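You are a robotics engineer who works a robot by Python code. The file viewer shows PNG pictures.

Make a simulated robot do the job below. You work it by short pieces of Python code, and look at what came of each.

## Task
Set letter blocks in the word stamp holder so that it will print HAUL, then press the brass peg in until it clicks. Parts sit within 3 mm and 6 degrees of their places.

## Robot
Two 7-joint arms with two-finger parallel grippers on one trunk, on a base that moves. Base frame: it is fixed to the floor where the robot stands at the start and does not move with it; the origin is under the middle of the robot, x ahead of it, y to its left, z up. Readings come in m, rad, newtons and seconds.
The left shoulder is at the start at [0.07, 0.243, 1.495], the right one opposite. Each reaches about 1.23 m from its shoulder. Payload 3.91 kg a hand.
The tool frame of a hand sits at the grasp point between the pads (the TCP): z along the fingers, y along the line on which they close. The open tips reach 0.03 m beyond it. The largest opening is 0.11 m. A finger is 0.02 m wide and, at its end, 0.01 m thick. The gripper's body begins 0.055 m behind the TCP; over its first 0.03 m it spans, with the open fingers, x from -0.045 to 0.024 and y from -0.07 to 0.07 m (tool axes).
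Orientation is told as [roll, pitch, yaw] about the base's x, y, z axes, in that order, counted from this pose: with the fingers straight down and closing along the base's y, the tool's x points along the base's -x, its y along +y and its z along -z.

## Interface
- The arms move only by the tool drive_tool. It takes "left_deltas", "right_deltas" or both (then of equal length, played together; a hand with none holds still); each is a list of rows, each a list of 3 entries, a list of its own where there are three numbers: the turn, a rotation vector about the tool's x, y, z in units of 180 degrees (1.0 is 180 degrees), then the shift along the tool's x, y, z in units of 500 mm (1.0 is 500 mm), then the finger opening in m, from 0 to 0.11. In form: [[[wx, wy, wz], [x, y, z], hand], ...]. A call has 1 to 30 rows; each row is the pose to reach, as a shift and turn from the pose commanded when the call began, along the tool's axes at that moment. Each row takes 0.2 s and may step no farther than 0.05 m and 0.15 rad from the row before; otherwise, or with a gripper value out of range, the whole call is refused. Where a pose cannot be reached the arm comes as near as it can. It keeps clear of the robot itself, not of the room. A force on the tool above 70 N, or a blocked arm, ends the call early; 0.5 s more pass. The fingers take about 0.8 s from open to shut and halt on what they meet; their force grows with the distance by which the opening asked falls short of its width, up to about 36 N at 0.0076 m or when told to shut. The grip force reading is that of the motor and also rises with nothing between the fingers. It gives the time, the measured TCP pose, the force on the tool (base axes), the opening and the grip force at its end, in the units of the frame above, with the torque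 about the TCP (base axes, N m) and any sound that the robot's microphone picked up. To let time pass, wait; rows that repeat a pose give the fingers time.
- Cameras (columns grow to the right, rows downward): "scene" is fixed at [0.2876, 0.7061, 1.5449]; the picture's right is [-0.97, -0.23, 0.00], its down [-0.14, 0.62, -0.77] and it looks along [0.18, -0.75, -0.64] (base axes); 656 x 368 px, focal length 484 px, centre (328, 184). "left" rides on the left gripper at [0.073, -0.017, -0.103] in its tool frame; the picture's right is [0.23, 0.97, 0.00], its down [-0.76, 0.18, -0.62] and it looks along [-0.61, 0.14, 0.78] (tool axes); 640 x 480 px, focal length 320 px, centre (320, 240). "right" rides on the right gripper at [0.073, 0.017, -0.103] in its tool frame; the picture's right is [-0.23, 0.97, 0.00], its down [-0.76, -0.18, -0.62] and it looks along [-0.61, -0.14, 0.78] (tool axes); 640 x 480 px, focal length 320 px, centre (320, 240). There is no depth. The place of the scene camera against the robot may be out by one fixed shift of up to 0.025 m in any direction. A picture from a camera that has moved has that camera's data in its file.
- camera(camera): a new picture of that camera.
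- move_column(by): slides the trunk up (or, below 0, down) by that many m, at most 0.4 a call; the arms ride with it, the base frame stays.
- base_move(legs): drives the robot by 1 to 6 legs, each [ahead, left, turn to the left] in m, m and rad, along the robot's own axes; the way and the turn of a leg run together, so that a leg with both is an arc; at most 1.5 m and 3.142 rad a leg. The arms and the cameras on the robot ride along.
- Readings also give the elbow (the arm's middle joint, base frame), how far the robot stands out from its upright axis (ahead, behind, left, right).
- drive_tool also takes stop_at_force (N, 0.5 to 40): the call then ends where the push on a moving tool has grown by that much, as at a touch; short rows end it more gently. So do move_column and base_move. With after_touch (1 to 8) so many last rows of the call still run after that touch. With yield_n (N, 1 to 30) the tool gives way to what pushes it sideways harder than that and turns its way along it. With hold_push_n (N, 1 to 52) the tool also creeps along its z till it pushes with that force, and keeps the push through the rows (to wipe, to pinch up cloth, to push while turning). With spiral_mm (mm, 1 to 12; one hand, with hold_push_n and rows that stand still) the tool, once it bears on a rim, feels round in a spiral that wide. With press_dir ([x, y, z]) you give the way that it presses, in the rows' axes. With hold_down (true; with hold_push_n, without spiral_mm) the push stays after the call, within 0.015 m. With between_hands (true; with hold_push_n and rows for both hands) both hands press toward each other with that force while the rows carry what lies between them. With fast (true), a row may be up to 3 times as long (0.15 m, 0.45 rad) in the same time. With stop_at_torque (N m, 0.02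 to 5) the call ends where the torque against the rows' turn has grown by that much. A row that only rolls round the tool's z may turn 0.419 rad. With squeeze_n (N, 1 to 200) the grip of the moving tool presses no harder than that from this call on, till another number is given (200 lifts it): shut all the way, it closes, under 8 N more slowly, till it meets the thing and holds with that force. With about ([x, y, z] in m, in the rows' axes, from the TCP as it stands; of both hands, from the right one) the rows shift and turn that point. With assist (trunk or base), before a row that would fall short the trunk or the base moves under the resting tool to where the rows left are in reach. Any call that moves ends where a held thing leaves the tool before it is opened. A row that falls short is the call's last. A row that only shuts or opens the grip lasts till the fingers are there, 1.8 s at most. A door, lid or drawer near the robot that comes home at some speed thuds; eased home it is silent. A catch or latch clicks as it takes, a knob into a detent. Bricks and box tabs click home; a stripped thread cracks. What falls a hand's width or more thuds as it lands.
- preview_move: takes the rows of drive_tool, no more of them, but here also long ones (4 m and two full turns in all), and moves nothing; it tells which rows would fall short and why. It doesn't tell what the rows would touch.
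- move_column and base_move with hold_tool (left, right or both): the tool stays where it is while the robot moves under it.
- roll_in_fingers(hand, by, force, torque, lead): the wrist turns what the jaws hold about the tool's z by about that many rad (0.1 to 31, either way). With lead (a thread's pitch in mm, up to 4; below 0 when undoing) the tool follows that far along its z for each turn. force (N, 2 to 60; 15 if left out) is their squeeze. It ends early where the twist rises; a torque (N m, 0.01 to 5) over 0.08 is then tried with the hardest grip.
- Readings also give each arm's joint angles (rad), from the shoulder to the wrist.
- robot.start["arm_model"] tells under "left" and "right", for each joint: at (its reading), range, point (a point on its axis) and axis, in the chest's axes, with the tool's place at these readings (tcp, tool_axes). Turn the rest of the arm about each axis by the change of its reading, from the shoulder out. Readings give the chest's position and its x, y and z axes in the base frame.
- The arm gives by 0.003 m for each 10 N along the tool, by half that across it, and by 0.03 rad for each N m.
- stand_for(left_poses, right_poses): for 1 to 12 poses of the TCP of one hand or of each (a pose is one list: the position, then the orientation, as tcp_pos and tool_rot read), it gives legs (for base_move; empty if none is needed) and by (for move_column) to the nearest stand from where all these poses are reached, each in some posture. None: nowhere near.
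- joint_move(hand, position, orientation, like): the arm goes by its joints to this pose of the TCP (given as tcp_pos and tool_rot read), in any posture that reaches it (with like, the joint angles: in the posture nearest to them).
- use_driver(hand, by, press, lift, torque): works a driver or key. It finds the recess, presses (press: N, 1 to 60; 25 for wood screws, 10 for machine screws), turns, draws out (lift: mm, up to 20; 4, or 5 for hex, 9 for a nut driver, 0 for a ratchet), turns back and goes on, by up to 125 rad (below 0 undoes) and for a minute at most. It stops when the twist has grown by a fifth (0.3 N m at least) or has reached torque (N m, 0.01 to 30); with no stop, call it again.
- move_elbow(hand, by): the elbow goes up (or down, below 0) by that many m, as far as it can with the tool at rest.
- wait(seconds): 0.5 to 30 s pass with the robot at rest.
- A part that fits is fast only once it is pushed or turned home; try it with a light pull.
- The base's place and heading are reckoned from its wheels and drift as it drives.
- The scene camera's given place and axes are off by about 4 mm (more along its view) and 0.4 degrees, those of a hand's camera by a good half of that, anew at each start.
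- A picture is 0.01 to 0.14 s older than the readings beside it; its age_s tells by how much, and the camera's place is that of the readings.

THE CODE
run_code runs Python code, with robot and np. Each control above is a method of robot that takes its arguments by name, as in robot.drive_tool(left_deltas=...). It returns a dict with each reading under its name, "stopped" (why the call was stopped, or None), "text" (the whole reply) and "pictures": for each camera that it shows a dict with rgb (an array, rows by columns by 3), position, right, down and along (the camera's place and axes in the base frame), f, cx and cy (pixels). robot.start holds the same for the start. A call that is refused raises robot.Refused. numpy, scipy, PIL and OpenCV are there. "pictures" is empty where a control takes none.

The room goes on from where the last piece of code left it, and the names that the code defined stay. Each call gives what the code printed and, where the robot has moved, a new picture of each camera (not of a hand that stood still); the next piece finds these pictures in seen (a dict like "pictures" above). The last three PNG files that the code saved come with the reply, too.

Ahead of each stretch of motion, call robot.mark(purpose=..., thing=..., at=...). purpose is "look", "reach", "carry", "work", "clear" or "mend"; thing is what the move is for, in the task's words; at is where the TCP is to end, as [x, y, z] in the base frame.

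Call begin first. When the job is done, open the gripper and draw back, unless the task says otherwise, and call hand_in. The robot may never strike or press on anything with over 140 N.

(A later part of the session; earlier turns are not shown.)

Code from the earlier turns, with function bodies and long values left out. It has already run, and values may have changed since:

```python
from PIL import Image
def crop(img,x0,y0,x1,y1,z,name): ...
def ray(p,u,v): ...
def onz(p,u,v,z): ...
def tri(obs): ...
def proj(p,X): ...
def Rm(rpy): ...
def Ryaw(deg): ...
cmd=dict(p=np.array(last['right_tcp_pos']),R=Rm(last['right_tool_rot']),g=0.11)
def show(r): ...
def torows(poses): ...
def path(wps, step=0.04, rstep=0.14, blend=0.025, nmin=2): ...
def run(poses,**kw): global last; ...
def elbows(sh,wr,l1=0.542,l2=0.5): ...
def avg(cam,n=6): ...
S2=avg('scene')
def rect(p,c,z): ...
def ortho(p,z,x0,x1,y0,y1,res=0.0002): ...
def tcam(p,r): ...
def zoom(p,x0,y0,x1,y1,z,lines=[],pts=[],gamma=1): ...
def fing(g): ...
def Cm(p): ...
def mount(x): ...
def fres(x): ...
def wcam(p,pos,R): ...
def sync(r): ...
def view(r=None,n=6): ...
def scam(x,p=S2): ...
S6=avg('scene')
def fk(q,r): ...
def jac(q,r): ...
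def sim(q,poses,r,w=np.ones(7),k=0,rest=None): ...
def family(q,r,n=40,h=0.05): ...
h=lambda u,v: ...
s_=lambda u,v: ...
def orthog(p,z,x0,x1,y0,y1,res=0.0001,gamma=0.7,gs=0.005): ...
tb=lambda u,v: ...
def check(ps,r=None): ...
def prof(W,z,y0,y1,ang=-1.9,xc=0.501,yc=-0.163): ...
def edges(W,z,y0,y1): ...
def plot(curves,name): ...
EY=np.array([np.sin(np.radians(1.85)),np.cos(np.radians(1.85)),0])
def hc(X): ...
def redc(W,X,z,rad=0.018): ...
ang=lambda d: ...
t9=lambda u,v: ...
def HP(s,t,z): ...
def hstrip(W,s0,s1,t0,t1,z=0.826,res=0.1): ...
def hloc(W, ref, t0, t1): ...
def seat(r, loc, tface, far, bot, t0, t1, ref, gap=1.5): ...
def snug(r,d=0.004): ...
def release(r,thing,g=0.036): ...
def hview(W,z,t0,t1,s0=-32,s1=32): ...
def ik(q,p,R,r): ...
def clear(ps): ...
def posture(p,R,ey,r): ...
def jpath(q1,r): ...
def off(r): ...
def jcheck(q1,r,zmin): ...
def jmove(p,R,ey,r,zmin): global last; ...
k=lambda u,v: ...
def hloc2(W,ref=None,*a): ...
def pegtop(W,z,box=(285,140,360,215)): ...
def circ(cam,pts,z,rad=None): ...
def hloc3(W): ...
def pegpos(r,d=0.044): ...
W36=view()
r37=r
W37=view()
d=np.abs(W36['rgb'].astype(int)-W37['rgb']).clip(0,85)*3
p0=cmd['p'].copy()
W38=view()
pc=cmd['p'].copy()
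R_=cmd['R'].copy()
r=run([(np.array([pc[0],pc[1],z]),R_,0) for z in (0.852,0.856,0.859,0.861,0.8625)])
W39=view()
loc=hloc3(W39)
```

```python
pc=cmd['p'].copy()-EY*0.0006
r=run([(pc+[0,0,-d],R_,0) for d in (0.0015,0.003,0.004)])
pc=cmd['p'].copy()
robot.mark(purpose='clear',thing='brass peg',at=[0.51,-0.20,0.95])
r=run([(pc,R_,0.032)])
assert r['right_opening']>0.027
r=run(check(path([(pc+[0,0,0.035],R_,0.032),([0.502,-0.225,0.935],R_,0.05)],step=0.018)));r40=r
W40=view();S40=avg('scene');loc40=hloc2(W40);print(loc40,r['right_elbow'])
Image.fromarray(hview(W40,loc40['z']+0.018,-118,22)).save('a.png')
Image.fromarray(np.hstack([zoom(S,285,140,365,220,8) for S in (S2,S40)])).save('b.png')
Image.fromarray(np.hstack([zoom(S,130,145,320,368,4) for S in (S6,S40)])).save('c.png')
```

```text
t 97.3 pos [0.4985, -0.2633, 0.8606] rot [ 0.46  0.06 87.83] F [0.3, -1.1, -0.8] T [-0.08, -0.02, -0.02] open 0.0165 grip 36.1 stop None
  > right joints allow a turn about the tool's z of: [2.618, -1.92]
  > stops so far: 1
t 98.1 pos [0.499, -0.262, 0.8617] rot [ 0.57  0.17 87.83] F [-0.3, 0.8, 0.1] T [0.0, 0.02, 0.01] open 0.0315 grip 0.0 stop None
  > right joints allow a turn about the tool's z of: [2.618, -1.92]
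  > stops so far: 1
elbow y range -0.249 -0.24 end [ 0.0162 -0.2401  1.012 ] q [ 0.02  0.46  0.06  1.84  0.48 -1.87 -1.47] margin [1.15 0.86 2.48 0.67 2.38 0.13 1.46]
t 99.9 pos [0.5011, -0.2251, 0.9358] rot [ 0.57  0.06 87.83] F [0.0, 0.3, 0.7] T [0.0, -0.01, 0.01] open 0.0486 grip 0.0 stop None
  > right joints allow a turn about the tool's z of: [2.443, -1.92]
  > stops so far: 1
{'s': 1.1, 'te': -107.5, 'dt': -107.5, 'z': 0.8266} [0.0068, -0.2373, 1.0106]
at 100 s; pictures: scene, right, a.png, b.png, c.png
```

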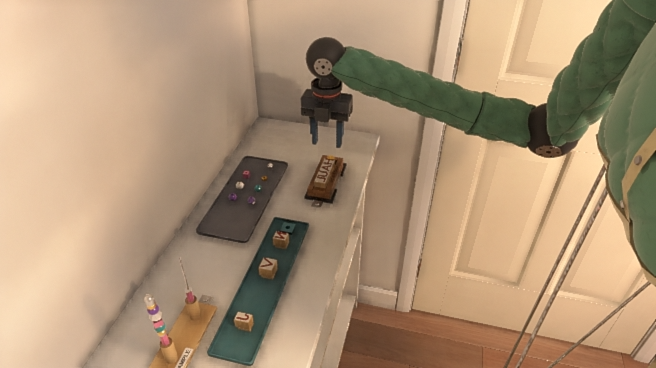

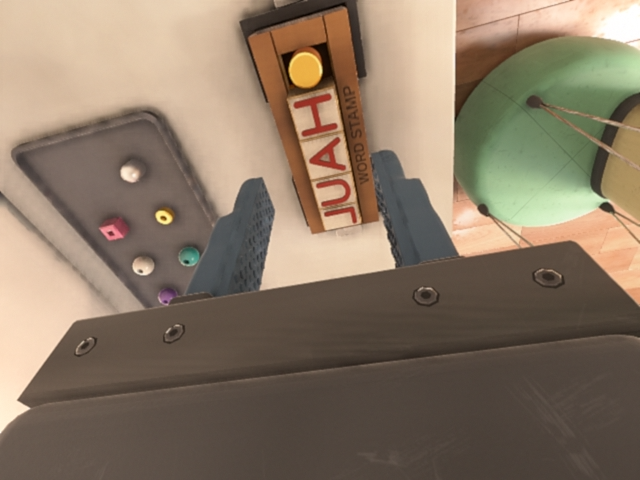

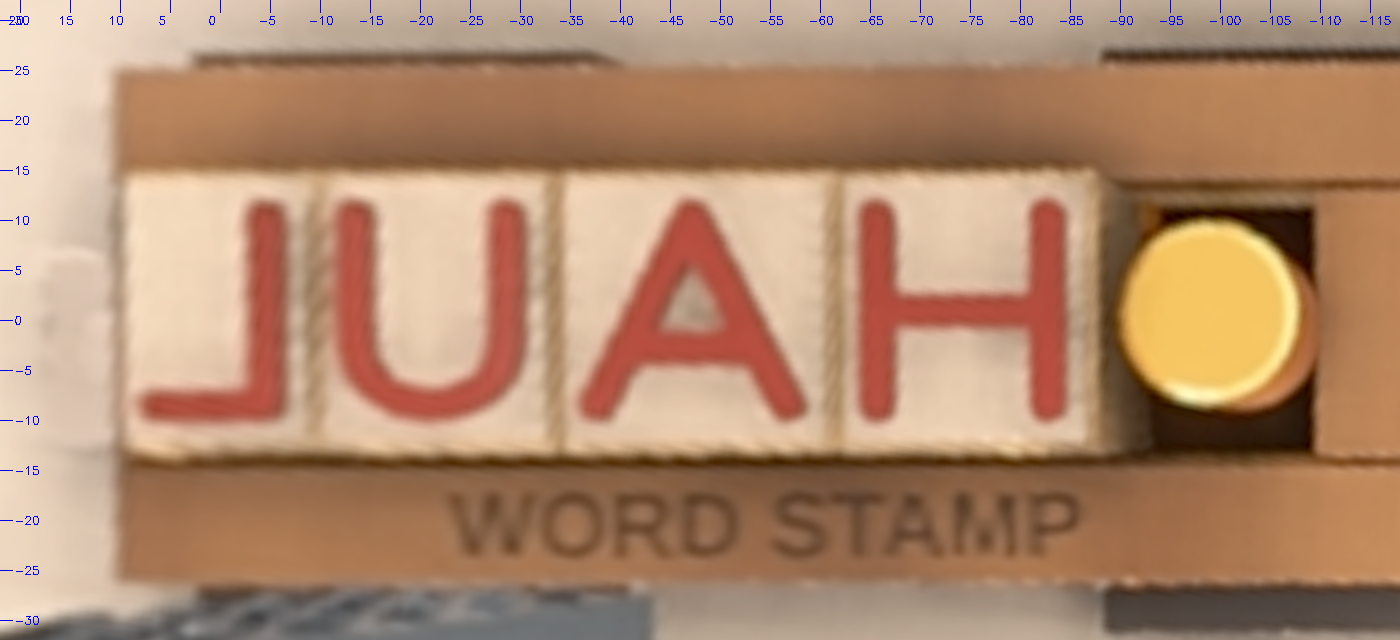

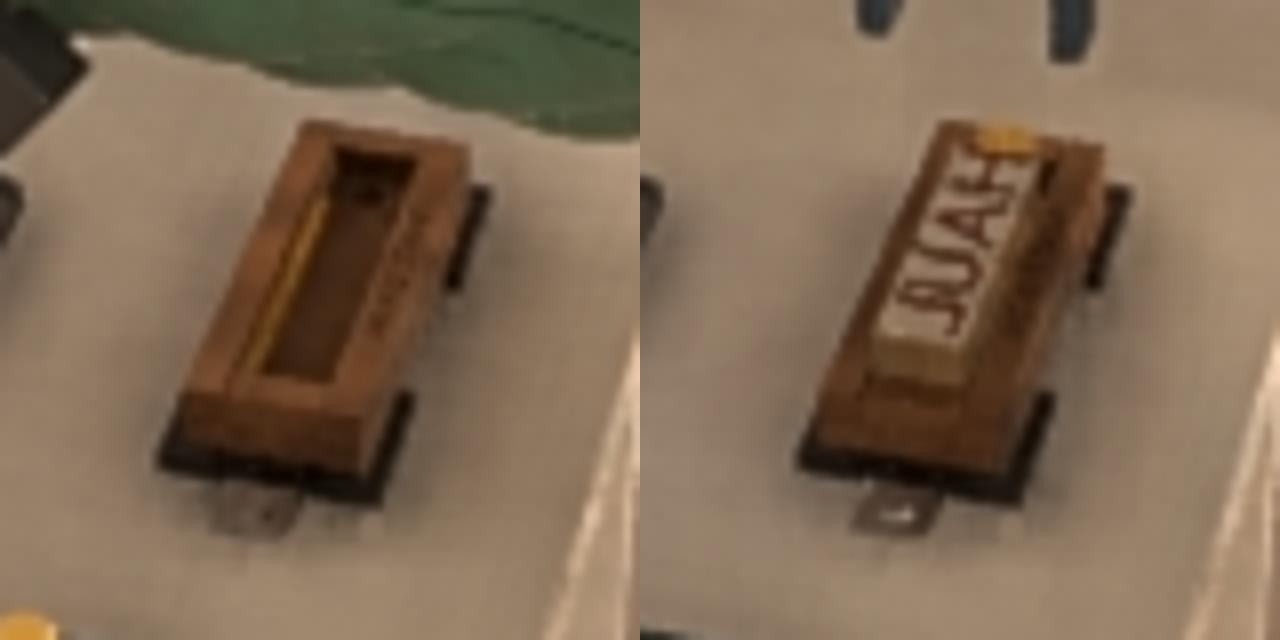

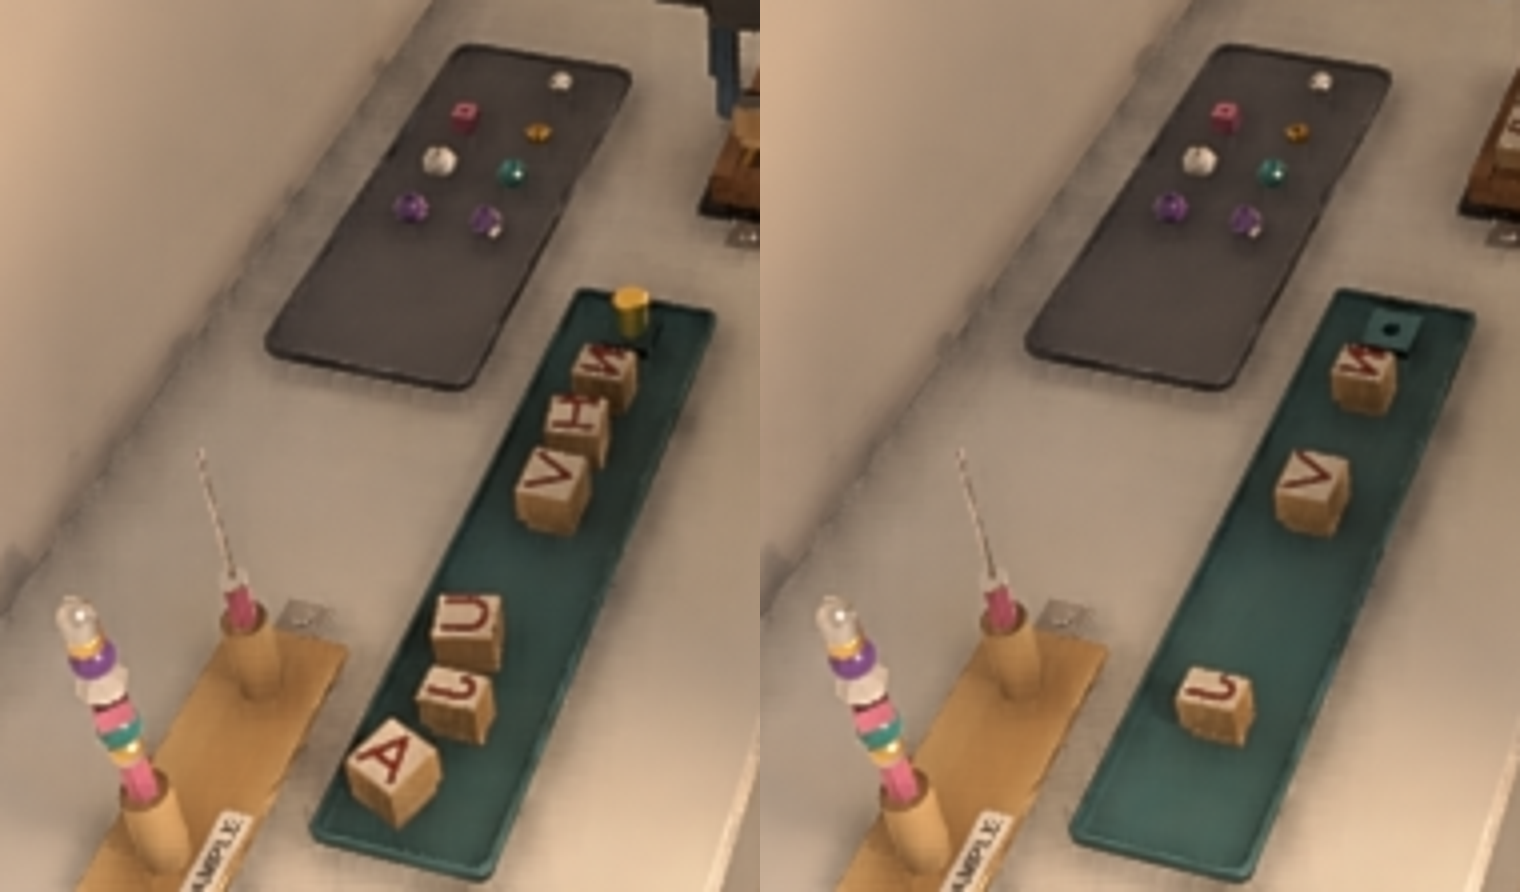

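```python
sync(r40)
robot.mark(purpose='clear',thing='word stamp holder',at=[0.53,-0.17,0.98])
r=run(check(path([([0.53,-0.17,0.98],cmd['R'],0.11)],step=0.025)));print(r['right_elbow'])
```

```text
elbow y range -0.236 -0.216 end [ 0.0607 -0.2158  1.0074] q [ 0.11  0.41 -0.    1.88  0.44 -1.98 -1.4 ] margin [1.18 0.81 2.51 0.63 2.39 0.03 1.54]
t 101.4 pos [0.5301, -0.1685, 0.9816] rot [ 0.69 -0.17 87.89] F [0.6, -0.3, -0.1] T [0.02, -0.01, 0.0] open 0.1097 grip 0.1 stop None
  > right joints allow a turn about the tool's z of: [4.363, -2.094]
  > stops so far: 1
[0.0536, -0.2845, 1.0426]
at 101 s; pictures: scene, right
```

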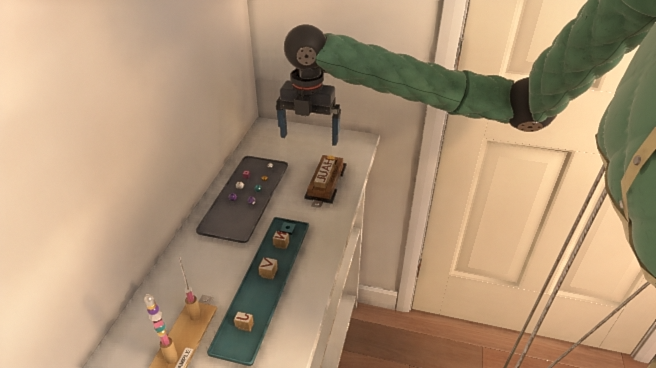

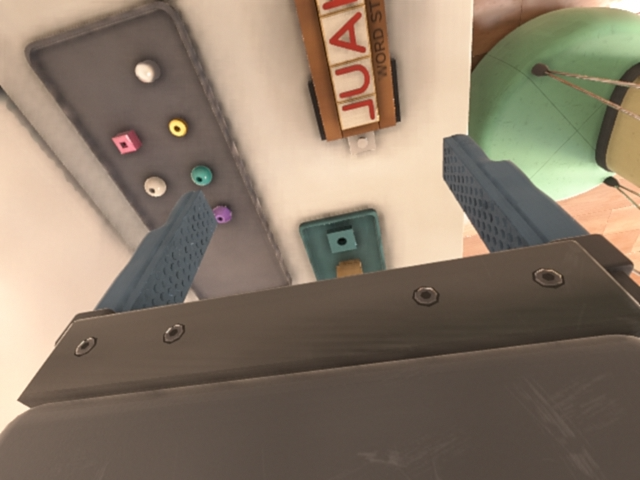

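Request:
hand_in()

```text
Handed in.
```

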